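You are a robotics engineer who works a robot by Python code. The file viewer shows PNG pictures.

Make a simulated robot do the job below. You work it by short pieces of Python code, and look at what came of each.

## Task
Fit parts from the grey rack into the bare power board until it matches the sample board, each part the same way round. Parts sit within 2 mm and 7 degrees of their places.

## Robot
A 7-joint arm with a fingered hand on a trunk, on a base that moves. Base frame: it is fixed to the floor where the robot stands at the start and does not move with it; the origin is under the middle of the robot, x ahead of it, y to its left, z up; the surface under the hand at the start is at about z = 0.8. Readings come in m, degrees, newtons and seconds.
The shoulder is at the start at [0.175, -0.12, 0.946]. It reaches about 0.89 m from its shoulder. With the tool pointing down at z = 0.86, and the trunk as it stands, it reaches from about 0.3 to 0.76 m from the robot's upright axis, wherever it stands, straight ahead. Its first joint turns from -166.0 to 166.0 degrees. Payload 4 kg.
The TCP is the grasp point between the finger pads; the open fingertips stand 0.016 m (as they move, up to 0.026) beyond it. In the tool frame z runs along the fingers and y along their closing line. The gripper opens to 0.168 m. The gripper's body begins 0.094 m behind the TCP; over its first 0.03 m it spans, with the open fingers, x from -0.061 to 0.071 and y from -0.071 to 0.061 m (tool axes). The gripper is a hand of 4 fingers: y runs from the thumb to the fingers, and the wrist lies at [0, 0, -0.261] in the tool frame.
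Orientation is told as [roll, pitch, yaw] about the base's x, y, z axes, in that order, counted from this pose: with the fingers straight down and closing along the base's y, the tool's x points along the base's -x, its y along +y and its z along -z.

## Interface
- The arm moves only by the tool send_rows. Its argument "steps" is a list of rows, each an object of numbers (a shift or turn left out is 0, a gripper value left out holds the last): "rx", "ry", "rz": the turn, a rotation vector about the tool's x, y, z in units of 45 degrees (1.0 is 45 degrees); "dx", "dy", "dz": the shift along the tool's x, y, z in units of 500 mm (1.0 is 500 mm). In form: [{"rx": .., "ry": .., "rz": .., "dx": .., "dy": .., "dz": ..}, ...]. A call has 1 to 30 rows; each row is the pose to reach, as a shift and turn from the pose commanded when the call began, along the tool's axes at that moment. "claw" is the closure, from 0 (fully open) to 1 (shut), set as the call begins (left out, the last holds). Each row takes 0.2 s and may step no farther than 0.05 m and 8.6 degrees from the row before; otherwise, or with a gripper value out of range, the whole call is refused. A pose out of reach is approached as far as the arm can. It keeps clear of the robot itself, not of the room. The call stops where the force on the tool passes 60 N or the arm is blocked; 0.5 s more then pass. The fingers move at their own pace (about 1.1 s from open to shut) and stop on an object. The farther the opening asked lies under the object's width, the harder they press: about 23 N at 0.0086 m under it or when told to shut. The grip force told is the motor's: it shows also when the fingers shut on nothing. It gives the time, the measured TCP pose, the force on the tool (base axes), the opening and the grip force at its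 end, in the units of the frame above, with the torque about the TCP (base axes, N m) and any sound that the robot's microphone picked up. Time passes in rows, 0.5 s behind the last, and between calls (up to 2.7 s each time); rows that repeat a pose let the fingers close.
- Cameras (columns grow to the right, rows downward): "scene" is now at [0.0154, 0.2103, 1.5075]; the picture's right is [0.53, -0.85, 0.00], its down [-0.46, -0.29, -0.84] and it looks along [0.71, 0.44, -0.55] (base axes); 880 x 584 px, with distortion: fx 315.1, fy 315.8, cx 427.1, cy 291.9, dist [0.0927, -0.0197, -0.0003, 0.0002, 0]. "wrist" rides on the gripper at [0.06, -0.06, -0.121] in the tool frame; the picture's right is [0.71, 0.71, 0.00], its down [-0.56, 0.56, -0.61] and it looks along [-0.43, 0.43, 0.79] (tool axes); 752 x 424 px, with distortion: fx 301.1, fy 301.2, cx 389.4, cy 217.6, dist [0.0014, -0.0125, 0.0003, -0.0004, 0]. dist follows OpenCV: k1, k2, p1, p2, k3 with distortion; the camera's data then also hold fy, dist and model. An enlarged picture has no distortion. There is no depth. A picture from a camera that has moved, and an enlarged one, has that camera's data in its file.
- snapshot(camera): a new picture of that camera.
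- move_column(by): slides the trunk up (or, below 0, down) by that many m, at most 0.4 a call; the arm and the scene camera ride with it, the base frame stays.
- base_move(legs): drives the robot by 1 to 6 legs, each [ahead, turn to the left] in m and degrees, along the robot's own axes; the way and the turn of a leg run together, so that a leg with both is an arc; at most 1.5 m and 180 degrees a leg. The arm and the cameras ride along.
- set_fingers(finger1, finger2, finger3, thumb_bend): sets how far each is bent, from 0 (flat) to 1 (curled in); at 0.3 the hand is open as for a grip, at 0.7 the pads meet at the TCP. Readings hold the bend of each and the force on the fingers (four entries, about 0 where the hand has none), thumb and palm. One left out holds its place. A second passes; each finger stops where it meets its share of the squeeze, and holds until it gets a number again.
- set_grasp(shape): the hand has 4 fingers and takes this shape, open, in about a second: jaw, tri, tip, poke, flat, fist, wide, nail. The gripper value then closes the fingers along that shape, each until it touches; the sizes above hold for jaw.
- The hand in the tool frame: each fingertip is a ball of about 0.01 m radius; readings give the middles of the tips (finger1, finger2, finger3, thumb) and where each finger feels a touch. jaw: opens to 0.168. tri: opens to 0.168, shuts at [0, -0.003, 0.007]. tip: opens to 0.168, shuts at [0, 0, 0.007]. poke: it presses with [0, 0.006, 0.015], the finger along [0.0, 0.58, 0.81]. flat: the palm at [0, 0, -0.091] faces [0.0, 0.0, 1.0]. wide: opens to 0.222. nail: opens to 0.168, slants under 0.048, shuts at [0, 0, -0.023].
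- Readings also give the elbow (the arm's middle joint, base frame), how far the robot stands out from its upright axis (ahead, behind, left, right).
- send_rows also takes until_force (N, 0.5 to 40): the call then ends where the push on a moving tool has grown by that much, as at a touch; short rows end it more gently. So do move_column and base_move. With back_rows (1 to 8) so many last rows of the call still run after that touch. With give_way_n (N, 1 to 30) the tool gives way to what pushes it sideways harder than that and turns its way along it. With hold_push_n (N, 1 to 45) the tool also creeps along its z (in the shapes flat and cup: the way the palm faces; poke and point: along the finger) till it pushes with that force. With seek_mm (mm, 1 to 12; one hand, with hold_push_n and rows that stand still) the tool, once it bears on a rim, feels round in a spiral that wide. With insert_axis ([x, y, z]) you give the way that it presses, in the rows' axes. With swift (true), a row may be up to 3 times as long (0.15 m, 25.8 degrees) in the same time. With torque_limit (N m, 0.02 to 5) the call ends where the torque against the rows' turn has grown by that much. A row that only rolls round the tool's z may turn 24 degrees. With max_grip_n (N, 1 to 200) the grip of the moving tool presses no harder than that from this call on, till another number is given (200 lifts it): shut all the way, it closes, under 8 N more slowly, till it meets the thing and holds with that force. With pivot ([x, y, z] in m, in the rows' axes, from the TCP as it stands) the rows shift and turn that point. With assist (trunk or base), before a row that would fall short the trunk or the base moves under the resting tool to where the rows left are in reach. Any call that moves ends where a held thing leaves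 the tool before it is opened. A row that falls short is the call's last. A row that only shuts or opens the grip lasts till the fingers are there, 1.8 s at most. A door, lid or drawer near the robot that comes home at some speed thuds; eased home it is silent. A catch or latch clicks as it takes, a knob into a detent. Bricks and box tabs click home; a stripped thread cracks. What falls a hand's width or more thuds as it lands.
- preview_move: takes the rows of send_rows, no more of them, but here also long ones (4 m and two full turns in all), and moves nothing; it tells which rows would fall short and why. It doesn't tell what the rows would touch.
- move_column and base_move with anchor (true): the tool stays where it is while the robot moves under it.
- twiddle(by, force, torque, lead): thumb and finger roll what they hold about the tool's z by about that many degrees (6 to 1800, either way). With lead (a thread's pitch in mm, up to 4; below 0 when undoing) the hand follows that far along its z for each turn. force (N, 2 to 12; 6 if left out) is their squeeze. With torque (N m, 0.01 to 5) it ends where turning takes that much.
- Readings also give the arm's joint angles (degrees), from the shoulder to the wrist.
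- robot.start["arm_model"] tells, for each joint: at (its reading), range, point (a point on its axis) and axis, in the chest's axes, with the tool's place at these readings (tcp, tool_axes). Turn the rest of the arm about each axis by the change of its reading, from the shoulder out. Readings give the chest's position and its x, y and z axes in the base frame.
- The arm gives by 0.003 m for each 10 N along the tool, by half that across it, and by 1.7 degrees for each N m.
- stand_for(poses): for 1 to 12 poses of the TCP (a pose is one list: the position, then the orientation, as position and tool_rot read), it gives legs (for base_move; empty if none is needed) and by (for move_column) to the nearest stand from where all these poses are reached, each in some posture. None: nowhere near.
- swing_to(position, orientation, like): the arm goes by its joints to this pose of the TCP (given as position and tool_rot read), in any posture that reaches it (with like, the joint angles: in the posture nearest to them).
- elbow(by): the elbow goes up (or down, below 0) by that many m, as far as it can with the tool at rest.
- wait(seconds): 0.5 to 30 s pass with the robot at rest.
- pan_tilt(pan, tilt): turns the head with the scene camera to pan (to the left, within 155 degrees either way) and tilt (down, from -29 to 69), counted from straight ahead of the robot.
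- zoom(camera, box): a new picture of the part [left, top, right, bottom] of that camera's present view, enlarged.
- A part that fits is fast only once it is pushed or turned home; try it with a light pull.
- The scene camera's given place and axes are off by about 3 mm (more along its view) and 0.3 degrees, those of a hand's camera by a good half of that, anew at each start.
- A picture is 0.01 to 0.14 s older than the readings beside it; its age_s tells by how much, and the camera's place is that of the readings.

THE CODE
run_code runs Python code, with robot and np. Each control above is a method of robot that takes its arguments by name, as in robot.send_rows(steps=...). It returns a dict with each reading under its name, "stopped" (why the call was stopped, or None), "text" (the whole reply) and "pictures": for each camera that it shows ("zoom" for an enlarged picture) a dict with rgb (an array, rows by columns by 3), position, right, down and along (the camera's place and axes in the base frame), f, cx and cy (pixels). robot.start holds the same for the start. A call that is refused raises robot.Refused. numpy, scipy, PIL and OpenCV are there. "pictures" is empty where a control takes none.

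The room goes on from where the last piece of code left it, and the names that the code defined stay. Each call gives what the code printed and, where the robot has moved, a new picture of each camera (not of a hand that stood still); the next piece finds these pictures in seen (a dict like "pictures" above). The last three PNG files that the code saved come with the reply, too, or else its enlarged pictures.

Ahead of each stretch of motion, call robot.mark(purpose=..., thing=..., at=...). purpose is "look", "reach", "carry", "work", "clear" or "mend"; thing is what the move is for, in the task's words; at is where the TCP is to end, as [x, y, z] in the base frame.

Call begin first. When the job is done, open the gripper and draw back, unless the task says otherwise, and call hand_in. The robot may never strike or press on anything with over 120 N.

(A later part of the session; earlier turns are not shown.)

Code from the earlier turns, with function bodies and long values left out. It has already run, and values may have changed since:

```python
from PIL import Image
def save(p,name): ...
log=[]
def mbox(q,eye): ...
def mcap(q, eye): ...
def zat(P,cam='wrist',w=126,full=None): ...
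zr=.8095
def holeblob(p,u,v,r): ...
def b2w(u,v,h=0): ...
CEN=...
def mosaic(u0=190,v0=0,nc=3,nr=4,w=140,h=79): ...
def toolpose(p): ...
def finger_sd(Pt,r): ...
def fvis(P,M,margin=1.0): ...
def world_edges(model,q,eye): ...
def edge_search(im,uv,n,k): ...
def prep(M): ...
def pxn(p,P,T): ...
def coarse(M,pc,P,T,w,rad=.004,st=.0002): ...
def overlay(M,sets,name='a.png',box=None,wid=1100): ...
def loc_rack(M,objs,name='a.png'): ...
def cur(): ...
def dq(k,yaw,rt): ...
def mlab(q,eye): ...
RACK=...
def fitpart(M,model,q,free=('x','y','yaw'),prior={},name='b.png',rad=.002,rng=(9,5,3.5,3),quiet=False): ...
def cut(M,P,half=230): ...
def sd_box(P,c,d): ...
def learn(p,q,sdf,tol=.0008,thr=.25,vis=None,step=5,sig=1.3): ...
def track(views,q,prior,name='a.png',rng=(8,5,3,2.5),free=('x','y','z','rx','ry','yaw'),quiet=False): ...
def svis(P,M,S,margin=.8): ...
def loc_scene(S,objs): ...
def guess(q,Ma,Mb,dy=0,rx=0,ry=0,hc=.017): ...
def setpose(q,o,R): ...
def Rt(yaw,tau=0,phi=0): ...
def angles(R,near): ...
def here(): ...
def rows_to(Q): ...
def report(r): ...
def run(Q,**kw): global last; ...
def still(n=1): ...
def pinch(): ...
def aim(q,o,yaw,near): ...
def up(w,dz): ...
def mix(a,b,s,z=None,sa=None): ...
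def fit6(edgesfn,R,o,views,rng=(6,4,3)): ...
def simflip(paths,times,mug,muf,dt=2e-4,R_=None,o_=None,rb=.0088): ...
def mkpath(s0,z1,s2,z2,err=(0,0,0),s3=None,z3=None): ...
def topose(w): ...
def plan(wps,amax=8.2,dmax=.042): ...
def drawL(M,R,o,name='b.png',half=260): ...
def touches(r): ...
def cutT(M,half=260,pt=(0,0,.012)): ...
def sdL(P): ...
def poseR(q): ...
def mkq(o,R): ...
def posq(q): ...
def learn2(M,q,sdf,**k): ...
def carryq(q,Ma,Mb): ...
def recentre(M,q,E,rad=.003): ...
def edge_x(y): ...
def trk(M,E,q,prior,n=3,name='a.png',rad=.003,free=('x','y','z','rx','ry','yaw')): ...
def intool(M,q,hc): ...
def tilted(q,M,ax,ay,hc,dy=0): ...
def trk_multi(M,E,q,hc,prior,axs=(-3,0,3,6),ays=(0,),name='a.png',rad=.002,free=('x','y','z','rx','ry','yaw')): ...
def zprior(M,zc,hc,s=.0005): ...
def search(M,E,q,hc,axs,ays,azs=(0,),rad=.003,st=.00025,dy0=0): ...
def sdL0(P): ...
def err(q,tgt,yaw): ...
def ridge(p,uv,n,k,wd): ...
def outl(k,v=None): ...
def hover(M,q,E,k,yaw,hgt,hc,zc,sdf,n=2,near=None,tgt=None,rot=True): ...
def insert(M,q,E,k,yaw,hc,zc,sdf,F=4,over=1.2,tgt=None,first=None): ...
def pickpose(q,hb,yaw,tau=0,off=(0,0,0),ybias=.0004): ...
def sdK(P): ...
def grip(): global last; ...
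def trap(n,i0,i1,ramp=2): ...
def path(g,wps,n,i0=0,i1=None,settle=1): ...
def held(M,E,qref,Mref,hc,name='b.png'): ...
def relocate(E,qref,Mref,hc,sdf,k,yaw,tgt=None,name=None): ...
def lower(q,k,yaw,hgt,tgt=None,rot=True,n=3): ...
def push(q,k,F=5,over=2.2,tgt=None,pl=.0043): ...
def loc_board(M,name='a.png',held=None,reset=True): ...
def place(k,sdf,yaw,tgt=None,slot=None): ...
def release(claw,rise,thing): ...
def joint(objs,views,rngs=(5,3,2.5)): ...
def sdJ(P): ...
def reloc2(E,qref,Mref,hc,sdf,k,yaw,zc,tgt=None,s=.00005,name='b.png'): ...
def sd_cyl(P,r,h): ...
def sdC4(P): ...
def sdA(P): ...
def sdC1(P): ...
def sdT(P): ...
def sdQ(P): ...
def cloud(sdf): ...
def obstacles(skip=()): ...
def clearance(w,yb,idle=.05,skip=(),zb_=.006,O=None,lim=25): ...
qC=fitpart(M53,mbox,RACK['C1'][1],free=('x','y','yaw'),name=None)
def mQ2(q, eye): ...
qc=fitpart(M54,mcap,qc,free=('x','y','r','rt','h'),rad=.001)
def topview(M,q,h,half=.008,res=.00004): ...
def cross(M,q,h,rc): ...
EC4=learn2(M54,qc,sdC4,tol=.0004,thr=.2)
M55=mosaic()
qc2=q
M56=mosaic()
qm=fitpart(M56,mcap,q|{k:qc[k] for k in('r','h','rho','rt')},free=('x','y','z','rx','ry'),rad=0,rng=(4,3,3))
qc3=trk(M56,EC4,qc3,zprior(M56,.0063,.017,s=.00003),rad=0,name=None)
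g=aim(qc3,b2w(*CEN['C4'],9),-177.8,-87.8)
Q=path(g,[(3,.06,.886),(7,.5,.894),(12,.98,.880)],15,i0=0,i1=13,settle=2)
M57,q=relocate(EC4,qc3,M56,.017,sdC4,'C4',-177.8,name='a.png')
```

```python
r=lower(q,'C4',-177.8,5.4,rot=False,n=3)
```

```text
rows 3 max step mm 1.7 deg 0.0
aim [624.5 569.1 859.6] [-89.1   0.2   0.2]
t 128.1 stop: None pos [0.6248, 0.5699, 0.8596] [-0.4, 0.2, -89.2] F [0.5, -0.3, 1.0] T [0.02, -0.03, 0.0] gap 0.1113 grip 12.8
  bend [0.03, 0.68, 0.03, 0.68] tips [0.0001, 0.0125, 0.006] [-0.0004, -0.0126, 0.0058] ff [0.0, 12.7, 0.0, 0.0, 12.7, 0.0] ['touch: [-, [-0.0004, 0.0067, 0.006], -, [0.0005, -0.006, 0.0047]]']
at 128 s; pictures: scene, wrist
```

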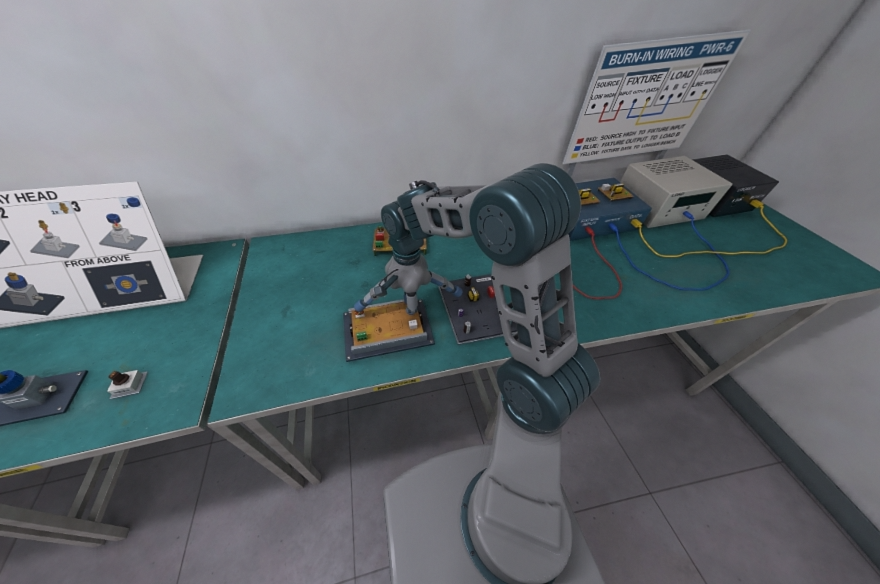

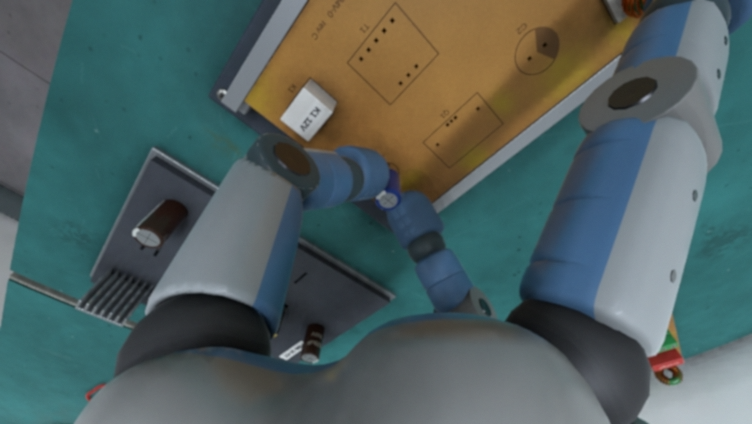

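```python
M58,q=relocate(EC4,qc3,M56,.017,sdC4,'C4',-177.8,name=None)
```

```text
board: rot [-0.01  0.15 -0.23] sd at part [0.02 0.01 0.07] holes 12 / 12 lines 92 / 92 med px 0.26 TCP [625.38 569.41 859.76] [-89.02   0.27   0.39]
track {'x': (625.91, 0.03), 'y': (568.47, 0.02)} n [193] med px 0.24
  moved in hand [-0.01 -0.08  0.  ]
pin centre minus target mm [0.87 0.33 1.25] yaw err 0.56 lean [0.47 0.1 ]
  body over board 5.55
at 128 s; pictures: b.png
```

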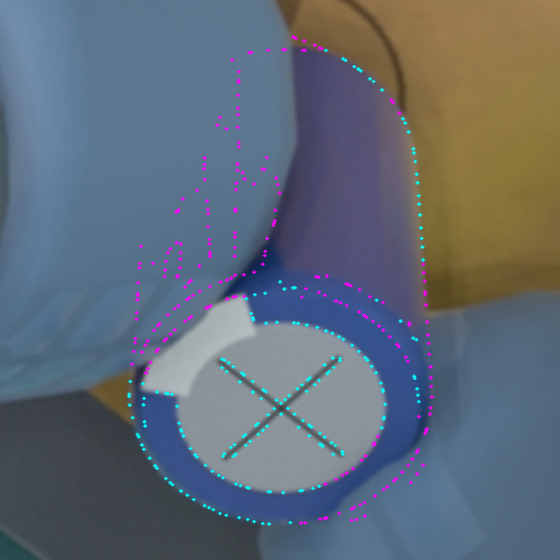

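```python
def nudge(q,k,hgt,gain=1.,tgt=None,n=2):
    e=b2w(*(tgt or CEN[k]),hgt-4.3)-(posq(q)+poseR(q)@[0,0,-.0043]);e[:2]*=gain;g=here();g[:3]+=e;print('nudge',(e*1e3).round(2))
    return run(np.array([g]*n))
r=nudge(q,'C4',4.8,gain=.8)
```

```text
nudge [-0.69 -0.26 -0.75]
aim [624.7 569.1 859. ] [-89.1   0.2   0.2]
t 128.8 stop: None pos [0.6234, 0.5697, 0.8587] [-0.4, 0.2, -89.2] F [0.7, 0.7, 0.0] T [0.03, 0.04, -0.01] gap 0.1113 grip 12.7
  bend [0.03, 0.68, 0.03, 0.68] tips [0.0001, 0.0125, 0.006] [-0.0004, -0.0126, 0.0058] ff [0.0, 12.8, 0.1, 0.0, 12.7, 0.0] ['touch: [-, [-0.0005, 0.0068, 0.0055], -, [-0.0003, -0.0058, 0.006]]']
at 129 s; pictures: scene, wrist
```

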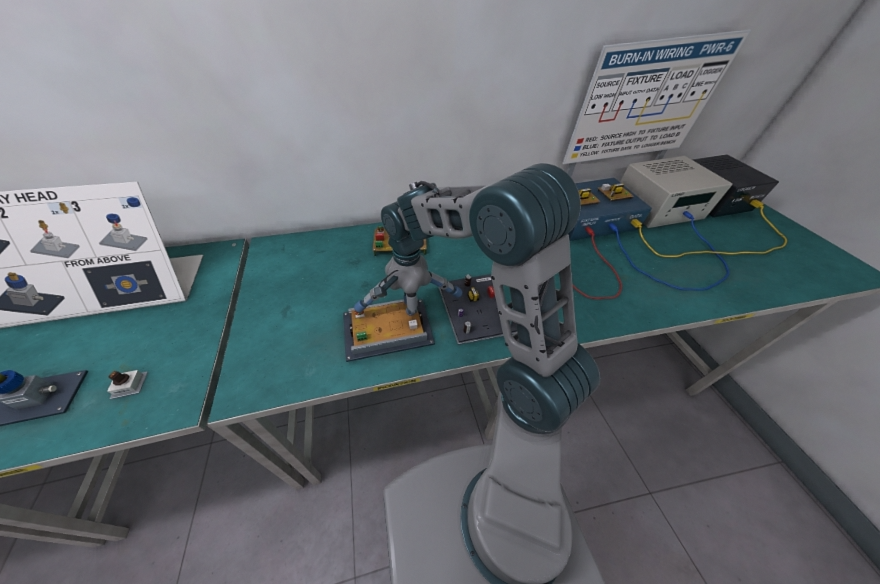

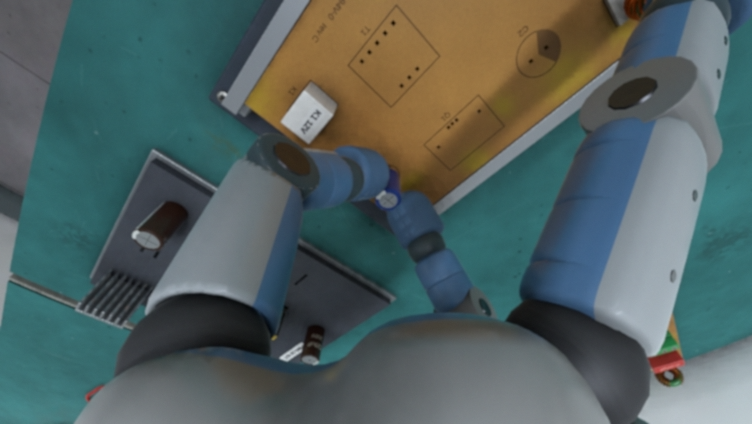

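```python
M59,q=relocate(EC4,qc3,M56,.017,sdC4,'C4',-177.8,name=None)
```

```text
board: rot [ 0.02  0.11 -0.12] sd at part [0.02 0.01 0.07] holes 12 / 12 lines 91 / 91 med px 0.24 TCP [624.52 569.72 858.54] [-89.     0.24   0.39]
track {'x': (625.05, 0.03), 'y': (568.77, 0.02)} n [192] med px 0.13
  moved in hand [-0.01 -0.08  0.  ]
pin centre minus target mm [0.01 0.62 0.04] yaw err 0.58 lean [0.47 0.13]
  body over board 4.34
at 129 s; pictures: b.png
```

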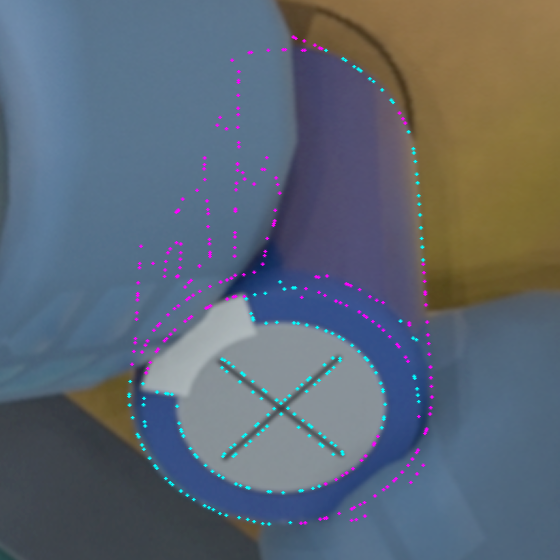

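```python
r=nudge(q,'C4',4.5,gain=1.)
```

```text
nudge [-0.01 -0.62  0.16]
aim [624.5 569.1 858.7] [-89.1   0.2   0.2]
t 129.3 stop: None pos [0.6226, 0.5691, 0.8574] [-0.5, 0.2, -89.2] F [0.5, 1.1, 0.7] T [0.0, -0.02, 0.02] gap 0.1113 grip 13.4
  bend [0.03, 0.68, 0.03, 0.68] tips [0.0001, 0.0125, 0.006] [-0.0004, -0.0126, 0.0058] ff [0.0, 12.6, 0.1, 0.1, 12.7, 0.0] ['touch: [-, [0.0002, 0.007, 0.006], -, [0.0002, -0.0057, 0.0058]]']
at 129 s; pictures: scene, wrist
```

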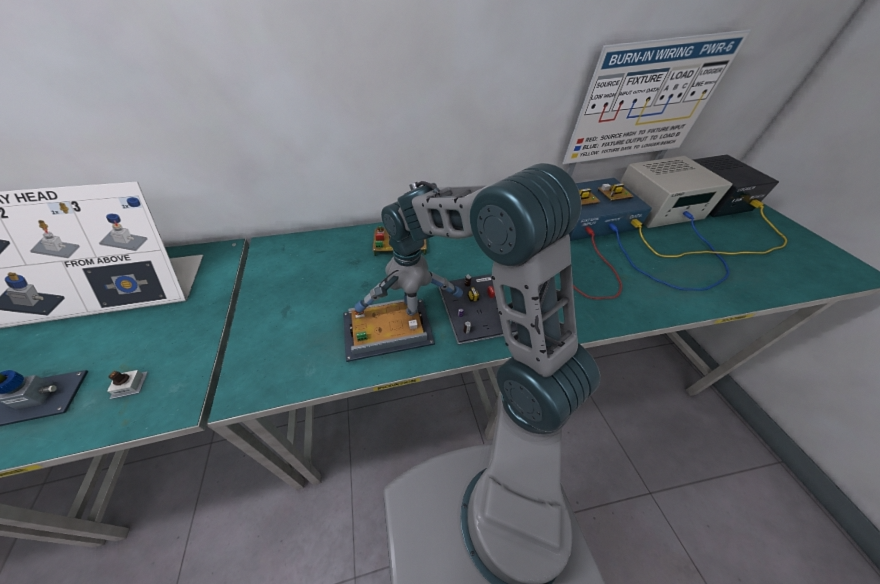

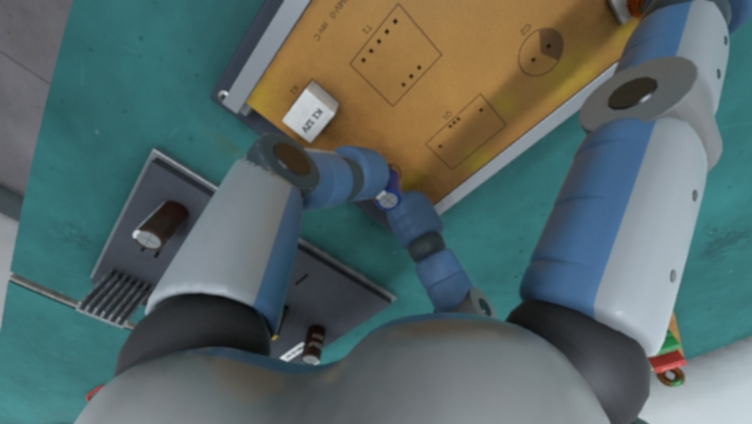

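```python
M60,q=relocate(EC4,qc3,M56,.017,sdC4,'C4',-177.8,name=None)
for r_ in log[-4:]: print(r_['time'],r_['joint angles'],r_['elbow'],r_['chest position'],r_['position'])
print(robot.start['arm_model'])
```

```text
board: rot [ 0.01  0.17 -0.16] sd at part [0.02 0.01 0.07] holes 12 / 12 lines 94 / 94 med px 0.25 TCP [624.4  568.74 858.41] [-89.04   0.2    0.48]
track {'x': (624.89, 0.03), 'y': (567.77, 0.02)} n [194] med px 0.18
  moved in hand [-0.01 -0.08  0.  ]
pin centre minus target mm [-0.15 -0.37 -0.1 ] yaw err 0.54 lean [0.56 0.17]
  body over board 4.2
127.2 [30.3, -56.6, 17.7, 107.8, -0.7, 54.8, 27.7] [0.3999, 0.4474, 1.2586] [0.0948, 0.4731, 1.0207] [0.6251, 0.5697, 0.8622]
128.1 [30.3, -56.7, 17.9, 108.2, -0.7, 54.2, 27.8] [0.404, 0.4513, 1.2611] [0.0949, 0.4731, 1.0207] [0.6248, 0.5699, 0.8596]
128.8 [30.3, -56.8, 17.9, 108.5, -0.7, 53.9, 27.9] [0.404, 0.4513, 1.2611] [0.0948, 0.4731, 1.0207] [0.6234, 0.5697, 0.8587]
129.3 [30.4, -56.8, 17.8, 108.6, -0.7, 53.9, 27.8] [0.404, 0.4513, 1.2611] [0.0949, 0.4731, 1.0207] [0.6226, 0.5691, 0.8574]
{'at': [46.12, -45.53, 1.65, 88.38, -14.17, 89.97, -76.42], 'range': [[-164.0, 164.0], [-135.0, 135.0], [-84.0, 118.0], [2.0, 147.0], [-84.0, 84.0], [-115.0, 115.0], [-172.0, 172.0]], 'point': [[0.06, 0.0, -0.1597], [0.1751, -0.1196, -0.0797], [0.1751, -0.1196, 0.0001], [0.2186, -0.1201, 0.2612], [0.4301, -0.1222, 0.297], [0.5029, -0.1047, 0.297], [0.5029, -0.1046, 0.227]], 'axis': [[0.0, 0.0, -1.0], [0.0, 0.0, -1.0], [0.0102, 0.9999, 0.0], [0.0102, 0.9999, 0.0], [-0.0005, 0.0, -1.0], [-0.235, 0.972, 0.0001], [0.0001, 0.0001, -1.0]], 'slides': [False, False, False, False, False, False, False], 'tcp': [0.5029, -0.1046, 0.0362], 'tool_axes': [[-1.0, -0.0001, -0.0001], [-0.0001, 1.0, 0.0001], [0.0001, 0.0001, -1.0]]}
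at 129 s; pictures: b.png
```

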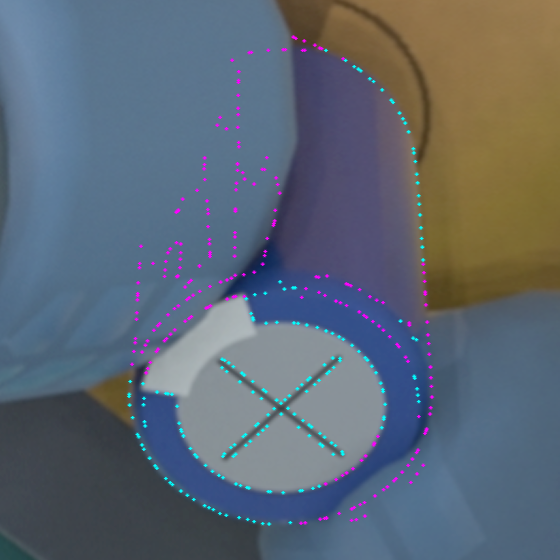

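```python
def press(q,k,gain=.7,tgt=None,F=5,over=2.2,extra=(0,0)):
    e=b2w(*(tgt or CEN[k]))-(posq(q)+poseR(q)@[0,0,-.0043]);g0=here();g0[:2]+=e[:2]*gain+np.array(extra)/1e3;g=up(g0,e[2]-.0043-over/1e3)
    return run(np.vstack([[g0],[mix(g0,g,s) for s in np.linspace(0,1,7)[1:]]]),until_force=F)
r=press(q,'C4',F=4)
```

```text
aim [624.5 569.  852. ] [-89.1   0.2   0.2]
t 131.2 stop: None pos [0.6233, 0.5686, 0.8533] [-0.4, 0.2, -89.2] F [0.4, -0.3, 1.2] T [0.0, 0.01, -0.01] gap 0.1113 grip 12.8
  bend [0.03, 0.69, 0.03, 0.68] tips [0.0001, 0.0125, 0.006] [-0.0004, -0.0126, 0.0058] ff [0.0, 13.4, 0.0, 0.1, 13.3, 0.1] ['touch: [-, [0.0003, 0.0071, 0.0062], -, [0.0005, -0.006, 0.0065]]']
at 131 s; pictures: scene, wrist
```

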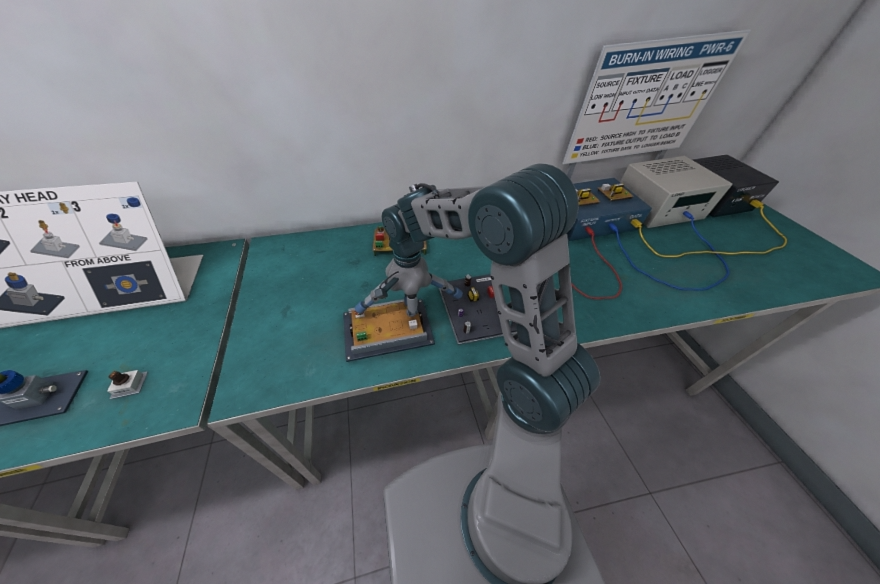

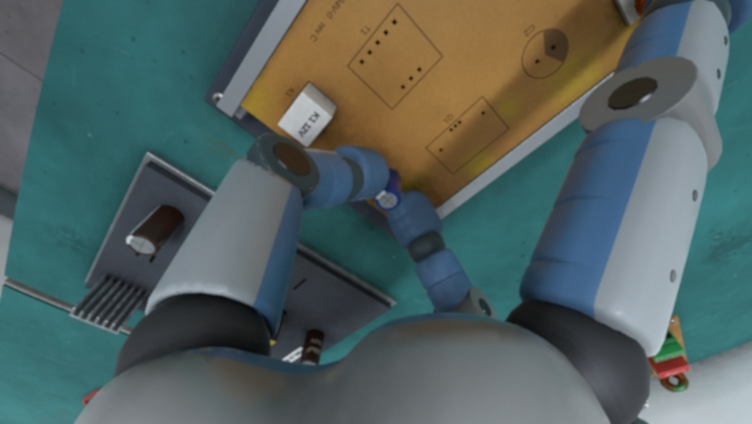

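```python
M61,q=reloc2(EC4,qc3,M56,.017,sdC4,'C4',-177.8,.0061,s=.0003)
save(zat(b2w(*CEN['C4'],8),cam='scene',w=50),'c.png')
```

```text
board: rot [-0.01  0.12 -0.16] sd at part [0.03 0.01 0.08] holes 12 / 12 lines 88 / 88 med px 0.24 TCP [624.83 568.79 853.03] [-89.02   0.32   0.47]
track {'x': (625.22, 0.26), 'y': (568.1, 0.21), 'z': (830.12, 0.27), 'rx': (0.37, 0.39), 'ry': (-0.42, 0.52), 'yaw': (0.23, 0.51)} n [197] med px 0.17
in tool: centre [-0.83  0.46  5.9 ] up axis (deg) [ 0.   -0.34]
pin centre minus target mm [ 0.2  -0.01 -5.08] yaw err 0.8 lean [ 0.14 -0.32]
  body over board -0.78
at 131 s; pictures: b.png, c.png
```

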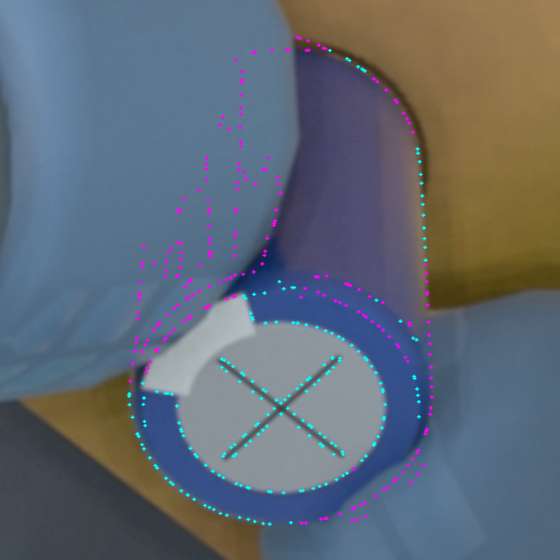

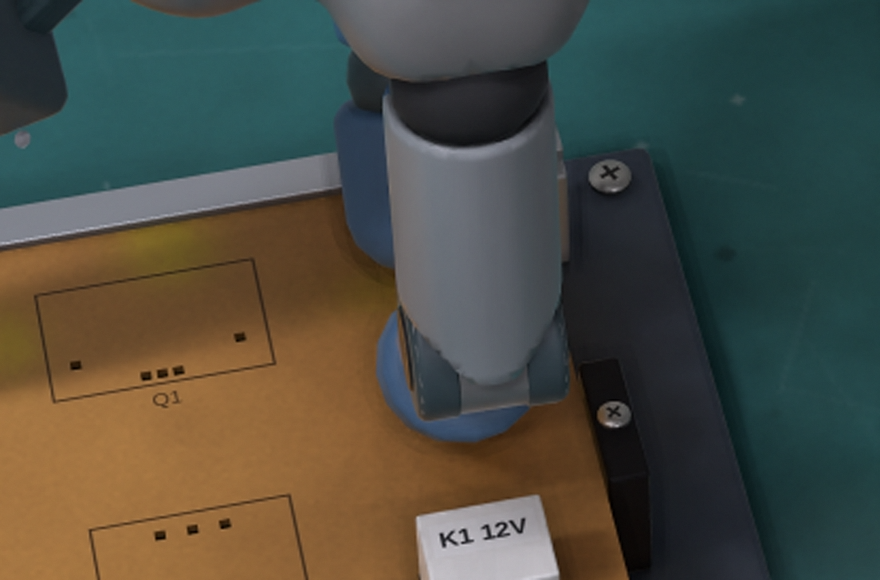

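```python
place('C4',sdC4,-177.8)
gC1=pickpose(qC,.017,-87.8,ybias=.0002)
print('pick open',clearance(gC1,26,skip=('C1',)),'\n shut',clearance(gC1,20,.15,skip=('C1',)))
w=np.r_[b2w(*CEN['C1'],17+6.3),-177.8,0,0]
print('place',clearance(w,20,0),'\n open',clearance(w,26,.05))
h=here();print('release',clearance(h,19,.05,skip=('C4*',)),clearance(h,26,.05,skip=('C4*',)))
```

```text
pick open {'Q1 pinch': 17.9} 
 shut {'Q1 pinch': 20.6}
place {'L1* pinch': 21.9, 'J1* pinch': 19.9, 'board pinch': 3.4} 
 open {'L1* pinch': 24.4, 'J1* pinch': 22.5, 'board pinch': 3.5}
release {'L1* idle': 1.0, 'K1* pinch': 6.3, 'board pinch': 1.4, 'board idle': 22.7} {'L1* idle': 1.0, 'K1* pinch': 0.7, 'board pinch': 0.0, 'board idle': 22.7}
at 131 s; pictures: none, as the robot has not moved
```

```python
r=release(0.89,.030,'blue capacitor C4')
robot.mark(purpose='reach',thing='red capacitor C1',at=[float(v) for v in gC1[:3]])
Q=path(up(gC1,.022),[(2,.12,.888),(5,.55,.888),(8,.96,.872)],11,i0=0,i1=9,settle=1)
print(min(min(clearance(w,26,skip=()).values(),default=99) for w in Q))
r=run(Q,claw=0.805)
```

```text
rows 4 max step mm 11.4 deg 0.0
aim [624.8 568.8 883. ] [-89.1   0.2   0.2]
t 133.1 stop: None pos [0.6233, 0.5697, 0.8833] [-0.4, 0.2, -89.2] F [-0.2, 2.0, 0.0] T [0.01, -0.01, 0.01] gap 0.0181 grip 0.1
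  bend [0.03, 0.66, 0.05, 0.66] tips [0.0004, 0.0192, 0.0069] [0.0001, -0.0191, 0.006] ff [0.1, 0.1, 0.0, 0.0, 0.0, 0.0] []
rows 12 step mm 38.8 deg 0.2
12.5
aim [657.3 334.  855.3] [-87.8   0.    0. ]
t 135.7 stop: None pos [0.6554, 0.3322, 0.8545] [-0.3, 0.0, -88.2] F [0.5, 0.5, -0.5] T [0.05, 0.03, 0.02] gap 0.0318 grip 0.0
  bend [0.03, 0.62, 0.05, 0.63] tips [0.0002, 0.0263, 0.007] [0.0002, -0.0263, 0.0074] ff [0.1, 0.0, 0.0, 0.0, 0.0, 0.1] []
at 136 s; pictures: scene, wrist
```

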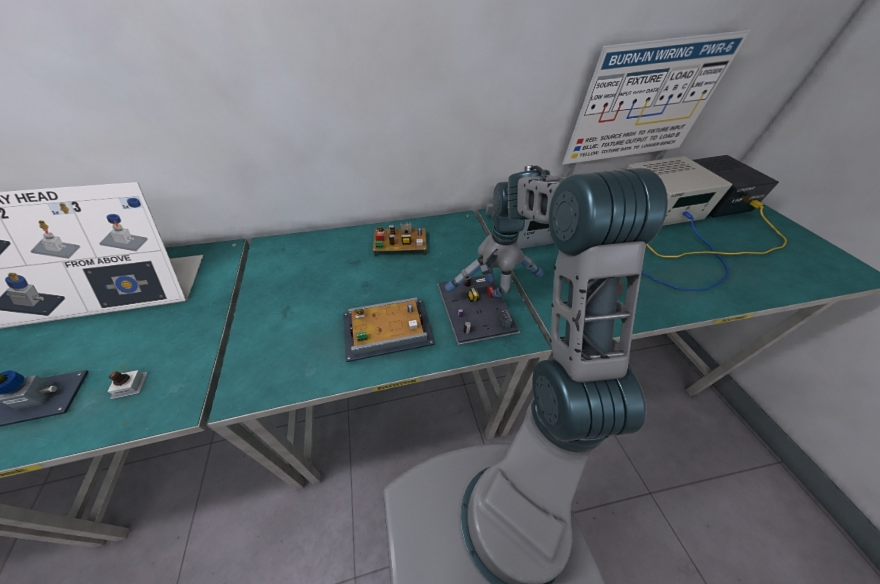

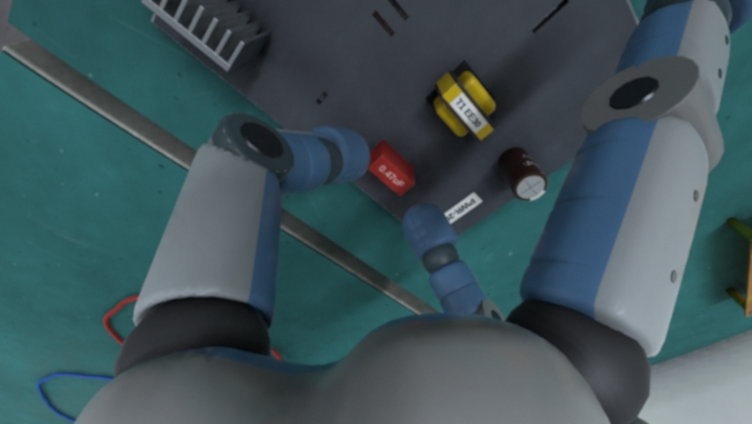

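```python
M62=mosaic();loc_rack(M62,[RACK[k] for k in RACK])
save(zat(b2w(5,-60,8),cam='scene',w=50),'c.png')
Image.fromarray(M62['rgb']).resize((1100,int(1100*M62['rgb'].shape[0]/M62['rgb'].shape[1]))).save('b.png')
```

```text
located: shift [-0.07 -0.2  -0.77] rot [-0.   -0.09 -0.16] sd [0.28 0.11 0.05] n 188 med px 0.29 TCP [655.7  333.52 855.68]
at 136 s; pictures: a.png, c.png, b.png
```

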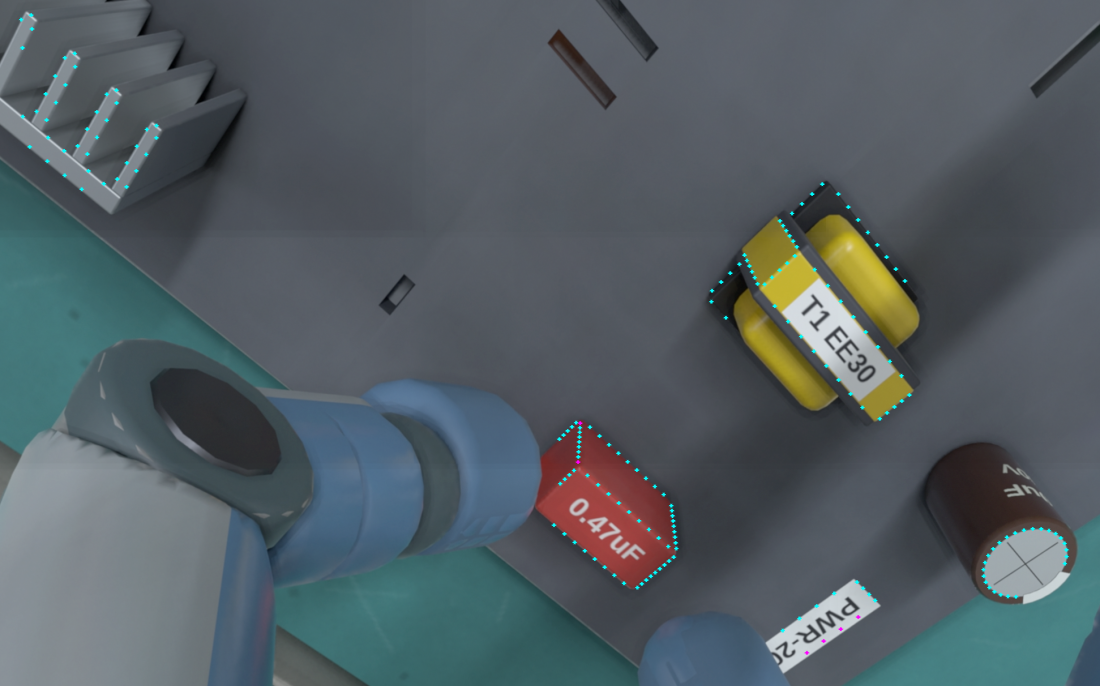

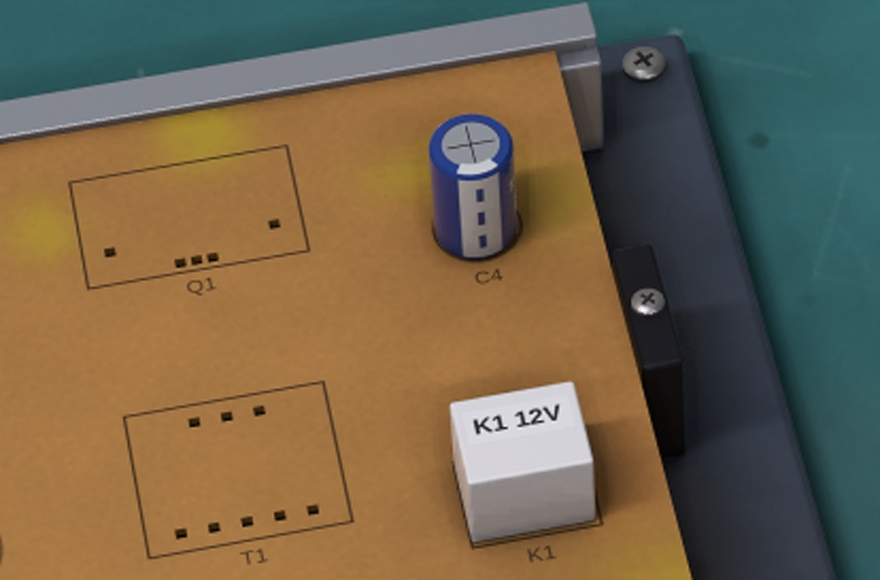

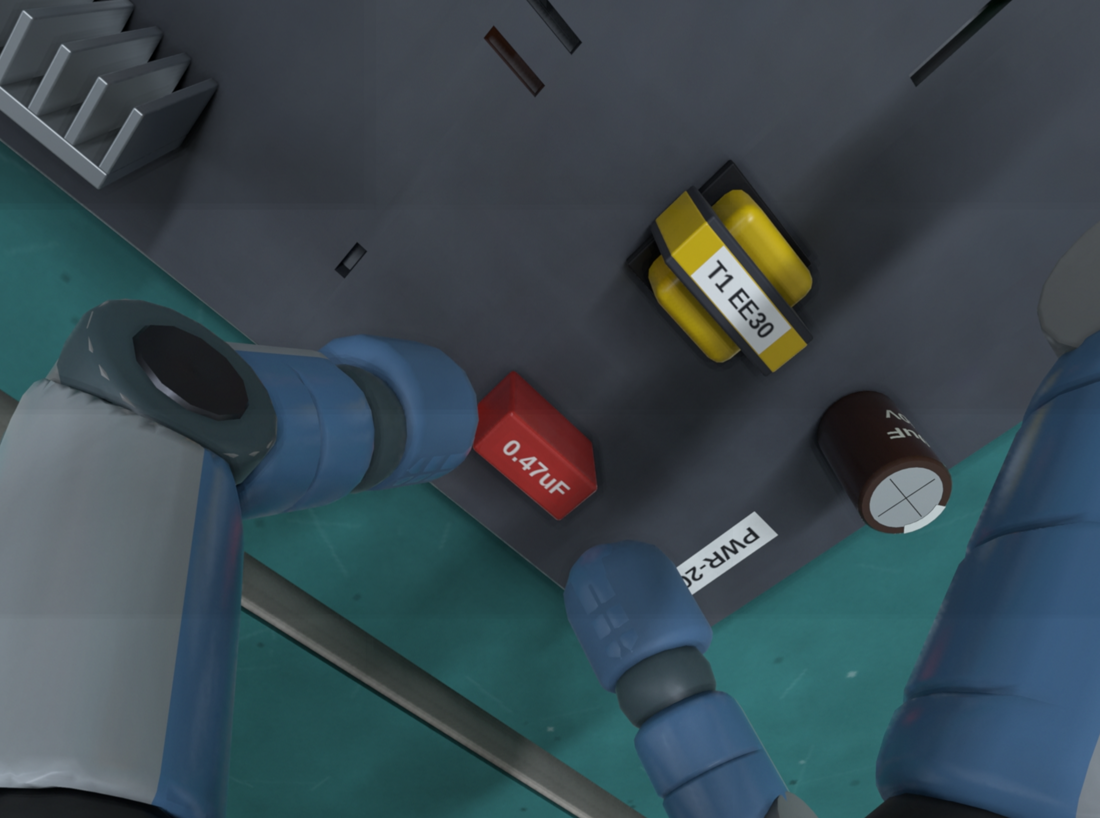

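```python
qC=fitpart(M62,mbox,qC,free=('x','y','yaw'),name=None,rad=.001);RACK['C1']=(mbox,qC)
gC1=pickpose(qC,.017,-87.5,ybias=.0002)
r=run(plan([(up(gC1,.014),2),(gC1,4)]),until_force=2.5)
```

```text
part {'x': (657.43, 0.03), 'y': (334.04, 0.03), 'yaw': (2.17, 0.22)} n 67 med px 0.21
rows 6 max step mm 5.2 deg 0.2
aim [657.2 334.  833.3] [-87.5   0.    0. ]
t 137.3 stop: None pos [0.6568, 0.3345, 0.8323] [-0.3, -0.1, -87.6] F [-0.3, -0.9, 0.4] T [0.0, -0.01, 0.02] gap 0.0318 grip 0.1
  bend [0.03, 0.62, 0.05, 0.63] tips [0.0002, 0.0263, 0.007] [0.0002, -0.0263, 0.0074] ff [0.0, 0.0, 0.1, 0.1, 0.0, 0.1] []
at 137 s; pictures: scene, wrist
```

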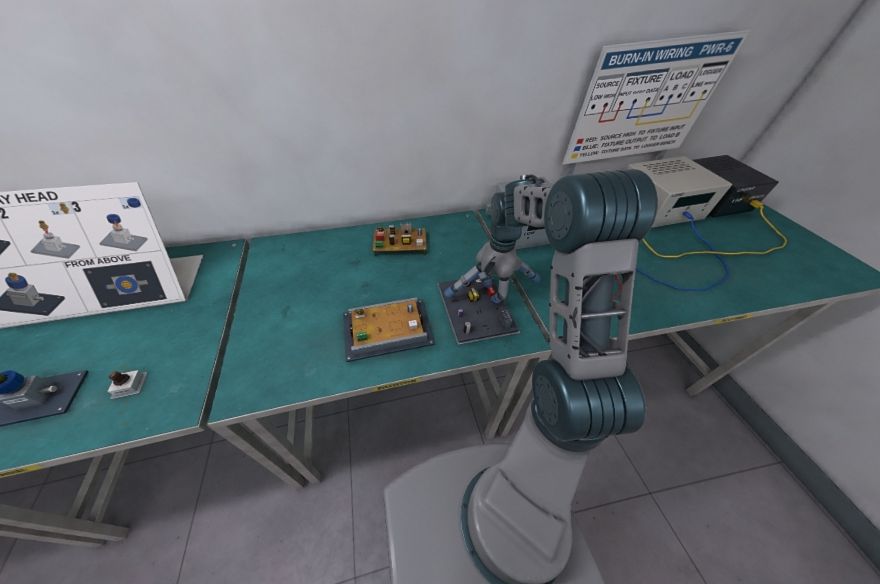

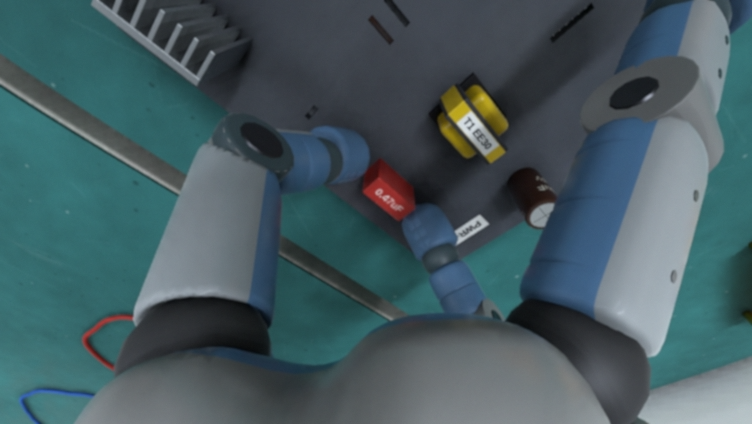

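```python
M63=mosaic();loc_rack(M63,[RACK[k] for k in RACK],name=None)
qC1=fitpart(M63,mbox,qC,free=('x','y','yaw'),rad=.001)
intool(M63,qC1,.017)
def sdC1r(P): return sd_box(P,[0,0,.0105],[.026-.0016,.012-.0016,.021-.0016])-.0008
EC1=learn2(M63,qC1,sdC1r,tol=.0004,thr=.2);print(len(EC1[0]))
```

```text
located: shift [ 0.72 -0.34 -0.57] rot [ 0.07  0.   -0.02] sd [0.12 0.19 0.06] n 161 med px 0.24 TCP [656.29 334.57 832.69]
part {'x': (657.43, 0.03), 'y': (334.02, 0.03), 'yaw': (2.2, 0.18)} n 79 med px 0.22
in tool: centre [-0.57  1.15  6.07] up axis (deg) [-0.2  -0.34]
567
at 137 s; pictures: b.png
```

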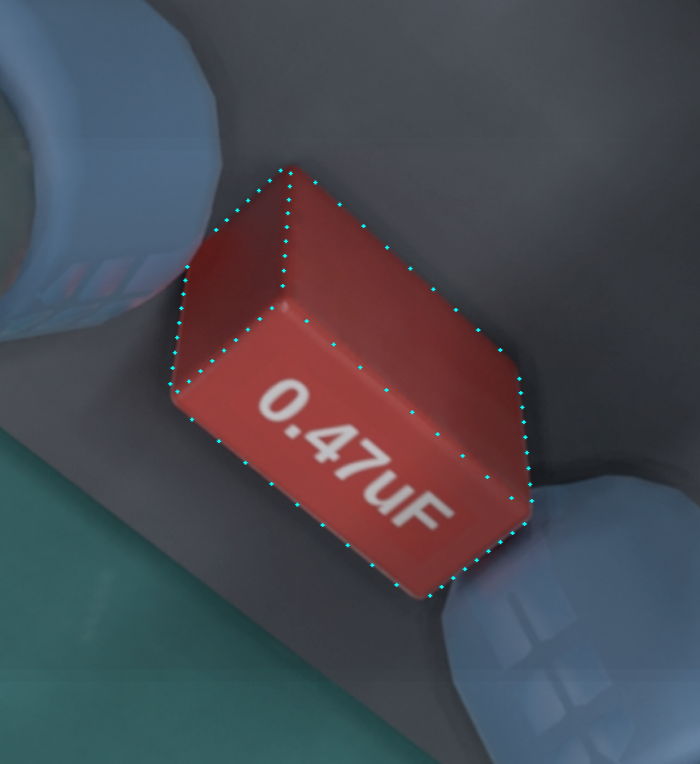

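```python
g=here();g[:2]+=[.0006,-.0004]
r=run(np.array([g]),claw=1.0,max_grip_n=15)
if r['gripper_force']<11: r=run(still(1))
last=robot.set_fingers(finger1=0.0,finger3=0.0);log.append(last);report(last)
```

```text
aim [656.9 334.2 832.7] [-87.5   0.    0. ]
t 138.6 stop: None pos [0.6563, 0.3333, 0.832] [-0.2, -0.1, -87.6] F [0.3, 0.0, 0.4] T [0.0, -0.01, -0.01] gap 0.0232 grip 14.5
  bend [0.15, 0.65, 0.14, 0.65] tips [0.0002, 0.0207, 0.0052] [0.0003, -0.0194, 0.0058] ff [0.0, 14.3, 0.0, 0.0, 13.7, 0.0] ['touch: [-, [0.0004, 0.0145, 0.0057], -, [-0.0002, -0.0124, 0.0058]]']
t 139.5 stop: None pos [0.6562, 0.3333, 0.832] [-0.2, -0.1, -87.6] F [1.1, 0.6, 0.4] T [0.01, 0.01, -0.01] gap 0.1061 grip 12.8
  bend [0.1, 0.65, 0.01, 0.65] tips [0.0, 0.0192, 0.0059] [0.0003, -0.0194, 0.0058] ff [0.1, 13.4, 0.0, 0.1, 13.1, 0.0] ['mean force: [0.42, -0.06, -0.28]', 'touch: [-, [0.0001, 0.0144, 0.0065], -, [-0.0001, -0.0112, 0.0066]]']
at 140 s; pictures: scene, wrist
```

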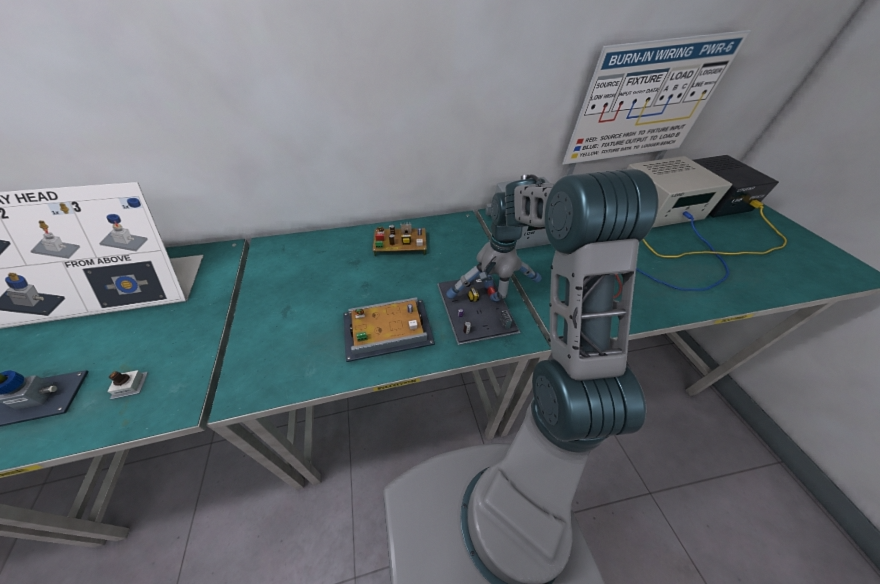

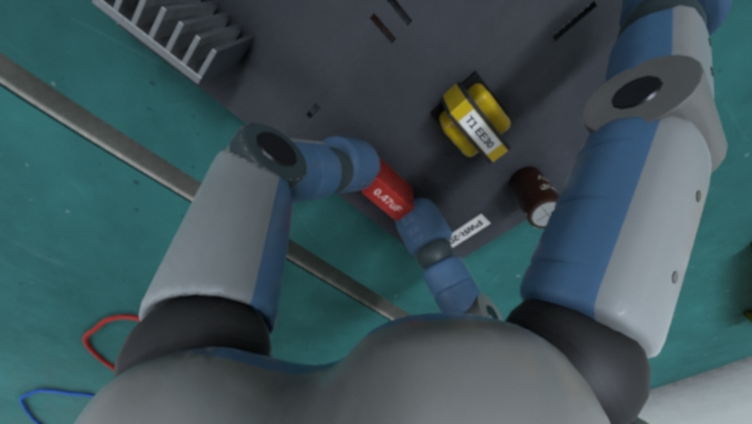

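```python
M64=mosaic();loc_rack(M64,[RACK[k] for k in RACK if k!='C1'],name=None)
q=trk(M64,EC1,qC1,lambda q:(q['z']-zr-.0003)/.0005,rad=.001)
intool(M64,q,.017);qC2=q
qm=fitpart(M64,mbox,q,free=('x','y','z','rx','ry','yaw'),rad=0,rng=(4,3,3));intool(M64,qm,.017)
```

```text
located: shift [-0.93 -0.03 -0.92] rot [-0.02  0.1  -0.03] sd [0.34 0.19 0.08] n 67 med px 0.4 TCP [654.93 333.55 833.66]
track {'x': (655.84, 0.2), 'y': (332.8, 0.1), 'z': (811.09, 0.24), 'rx': (0.22, 0.12), 'ry': (-1.13, 0.3), 'yaw': (2.39, 0.17)} n [431] med px 0.16
in tool: centre [-0.81  0.56  5.57] up axis (deg) [-0.39 -1.29]
part {'x': (655.3, 0.47), 'y': (333.13, 0.29), 'z': (811.98, 0.83), 'rx': (-0.09, 0.46), 'ry': (-1.52, 0.65), 'yaw': (2.55, 0.34)} n 31 med px 0.05
in tool: centre [-0.37 -0.09  4.69] up axis (deg) [-0.06 -1.66]
at 140 s; pictures: a.png, b.png
```

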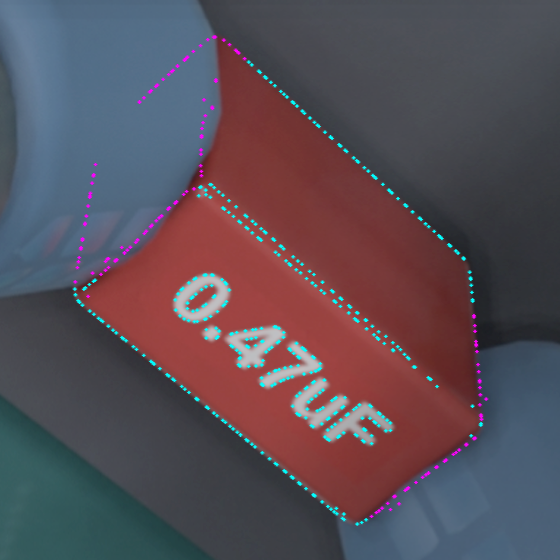

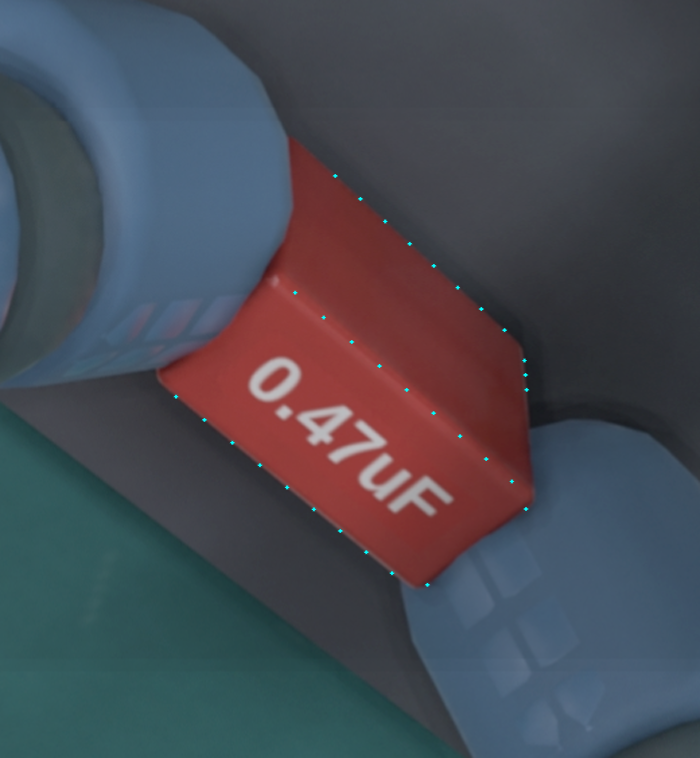

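```python
robot.mark(purpose='carry',thing='red capacitor C1',at=[float(v) for v in b2w(*CEN['C1'],23)])
r=run(plan([(up(here(),.005),2),(up(here(),.020),2)]))
```

```text
rows 4 max step mm 8.4 deg 0.0
aim [654.9 333.5 853.7] [-87.5   0.    0. ]
t 140.7 stop: None pos [0.6562, 0.3353, 0.8515] [-0.2, -0.2, -87.6] F [0.2, 0.6, -0.5] T [0.01, -0.02, -0.02] gap 0.1067 grip 12.8
  bend [0.09, 0.65, 0.0, 0.65] tips [0.0, 0.0192, 0.0059] [0.0003, -0.0194, 0.0058] ff [0.1, 13.2, 0.1, 0.1, 13.3, 0.1] ['touch: [-, [0.0004, 0.014, 0.0054], -, [0.0, -0.0117, 0.0056]]']
at 141 s; pictures: scene, wrist
```

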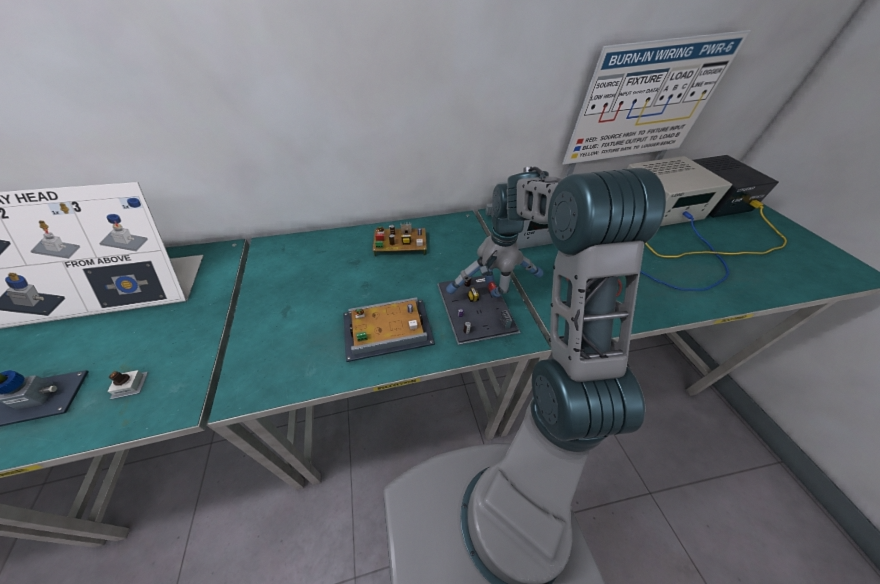

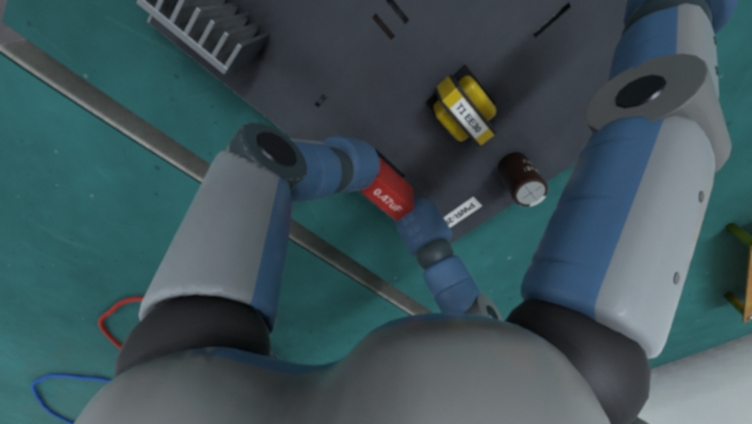

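```python
M65=mosaic();loc_rack(M65,[RACK[k] for k in RACK if k!='C1'],name='c.png')
q=trk(M65,EC1,carryq(qC2,M64,M65),zprior(M65,.0052,.017,s=.001),rad=0)
intool(M65,q,.017);qC3=q
qm=fitpart(M65,mbox,q|{k:qC[k] for k in('dx','dy','h','rho')},free=('x','y','z','rx','ry','yaw'),rad=0,rng=(4,3,3));intool(M65,qm,.017)
```

```text
located: shift [-0.64  0.38 -0.88] rot [-0.3   0.05  0.03] sd [0.39 0.3  0.1 ] n 101 med px 0.43 TCP [654.13 334.73 853.67]
track {'x': (654.85, 0.22), 'y': (334.08, 0.11), 'z': (831.42, 0.28), 'rx': (-0.05, 0.14), 'ry': (0.24, 0.31), 'yaw': (-0.01, 0.17)} n [414] med px 0.01
in tool: centre [-0.64  0.37  5.26] up axis (deg) [-0.35 -1.04]
part {'x': (654.64, 0.54), 'y': (334.19, 0.34), 'z': (831.47, 0.97), 'rx': (0.18, 0.59), 'ry': (0.38, 0.78), 'yaw': (-0.25, 0.45)} n 29 med px 0.18
in tool: centre [-0.59  0.2   5.21] up axis (deg) [-0.58 -0.91]
at 141 s; pictures: c.png, a.png, b.png
```

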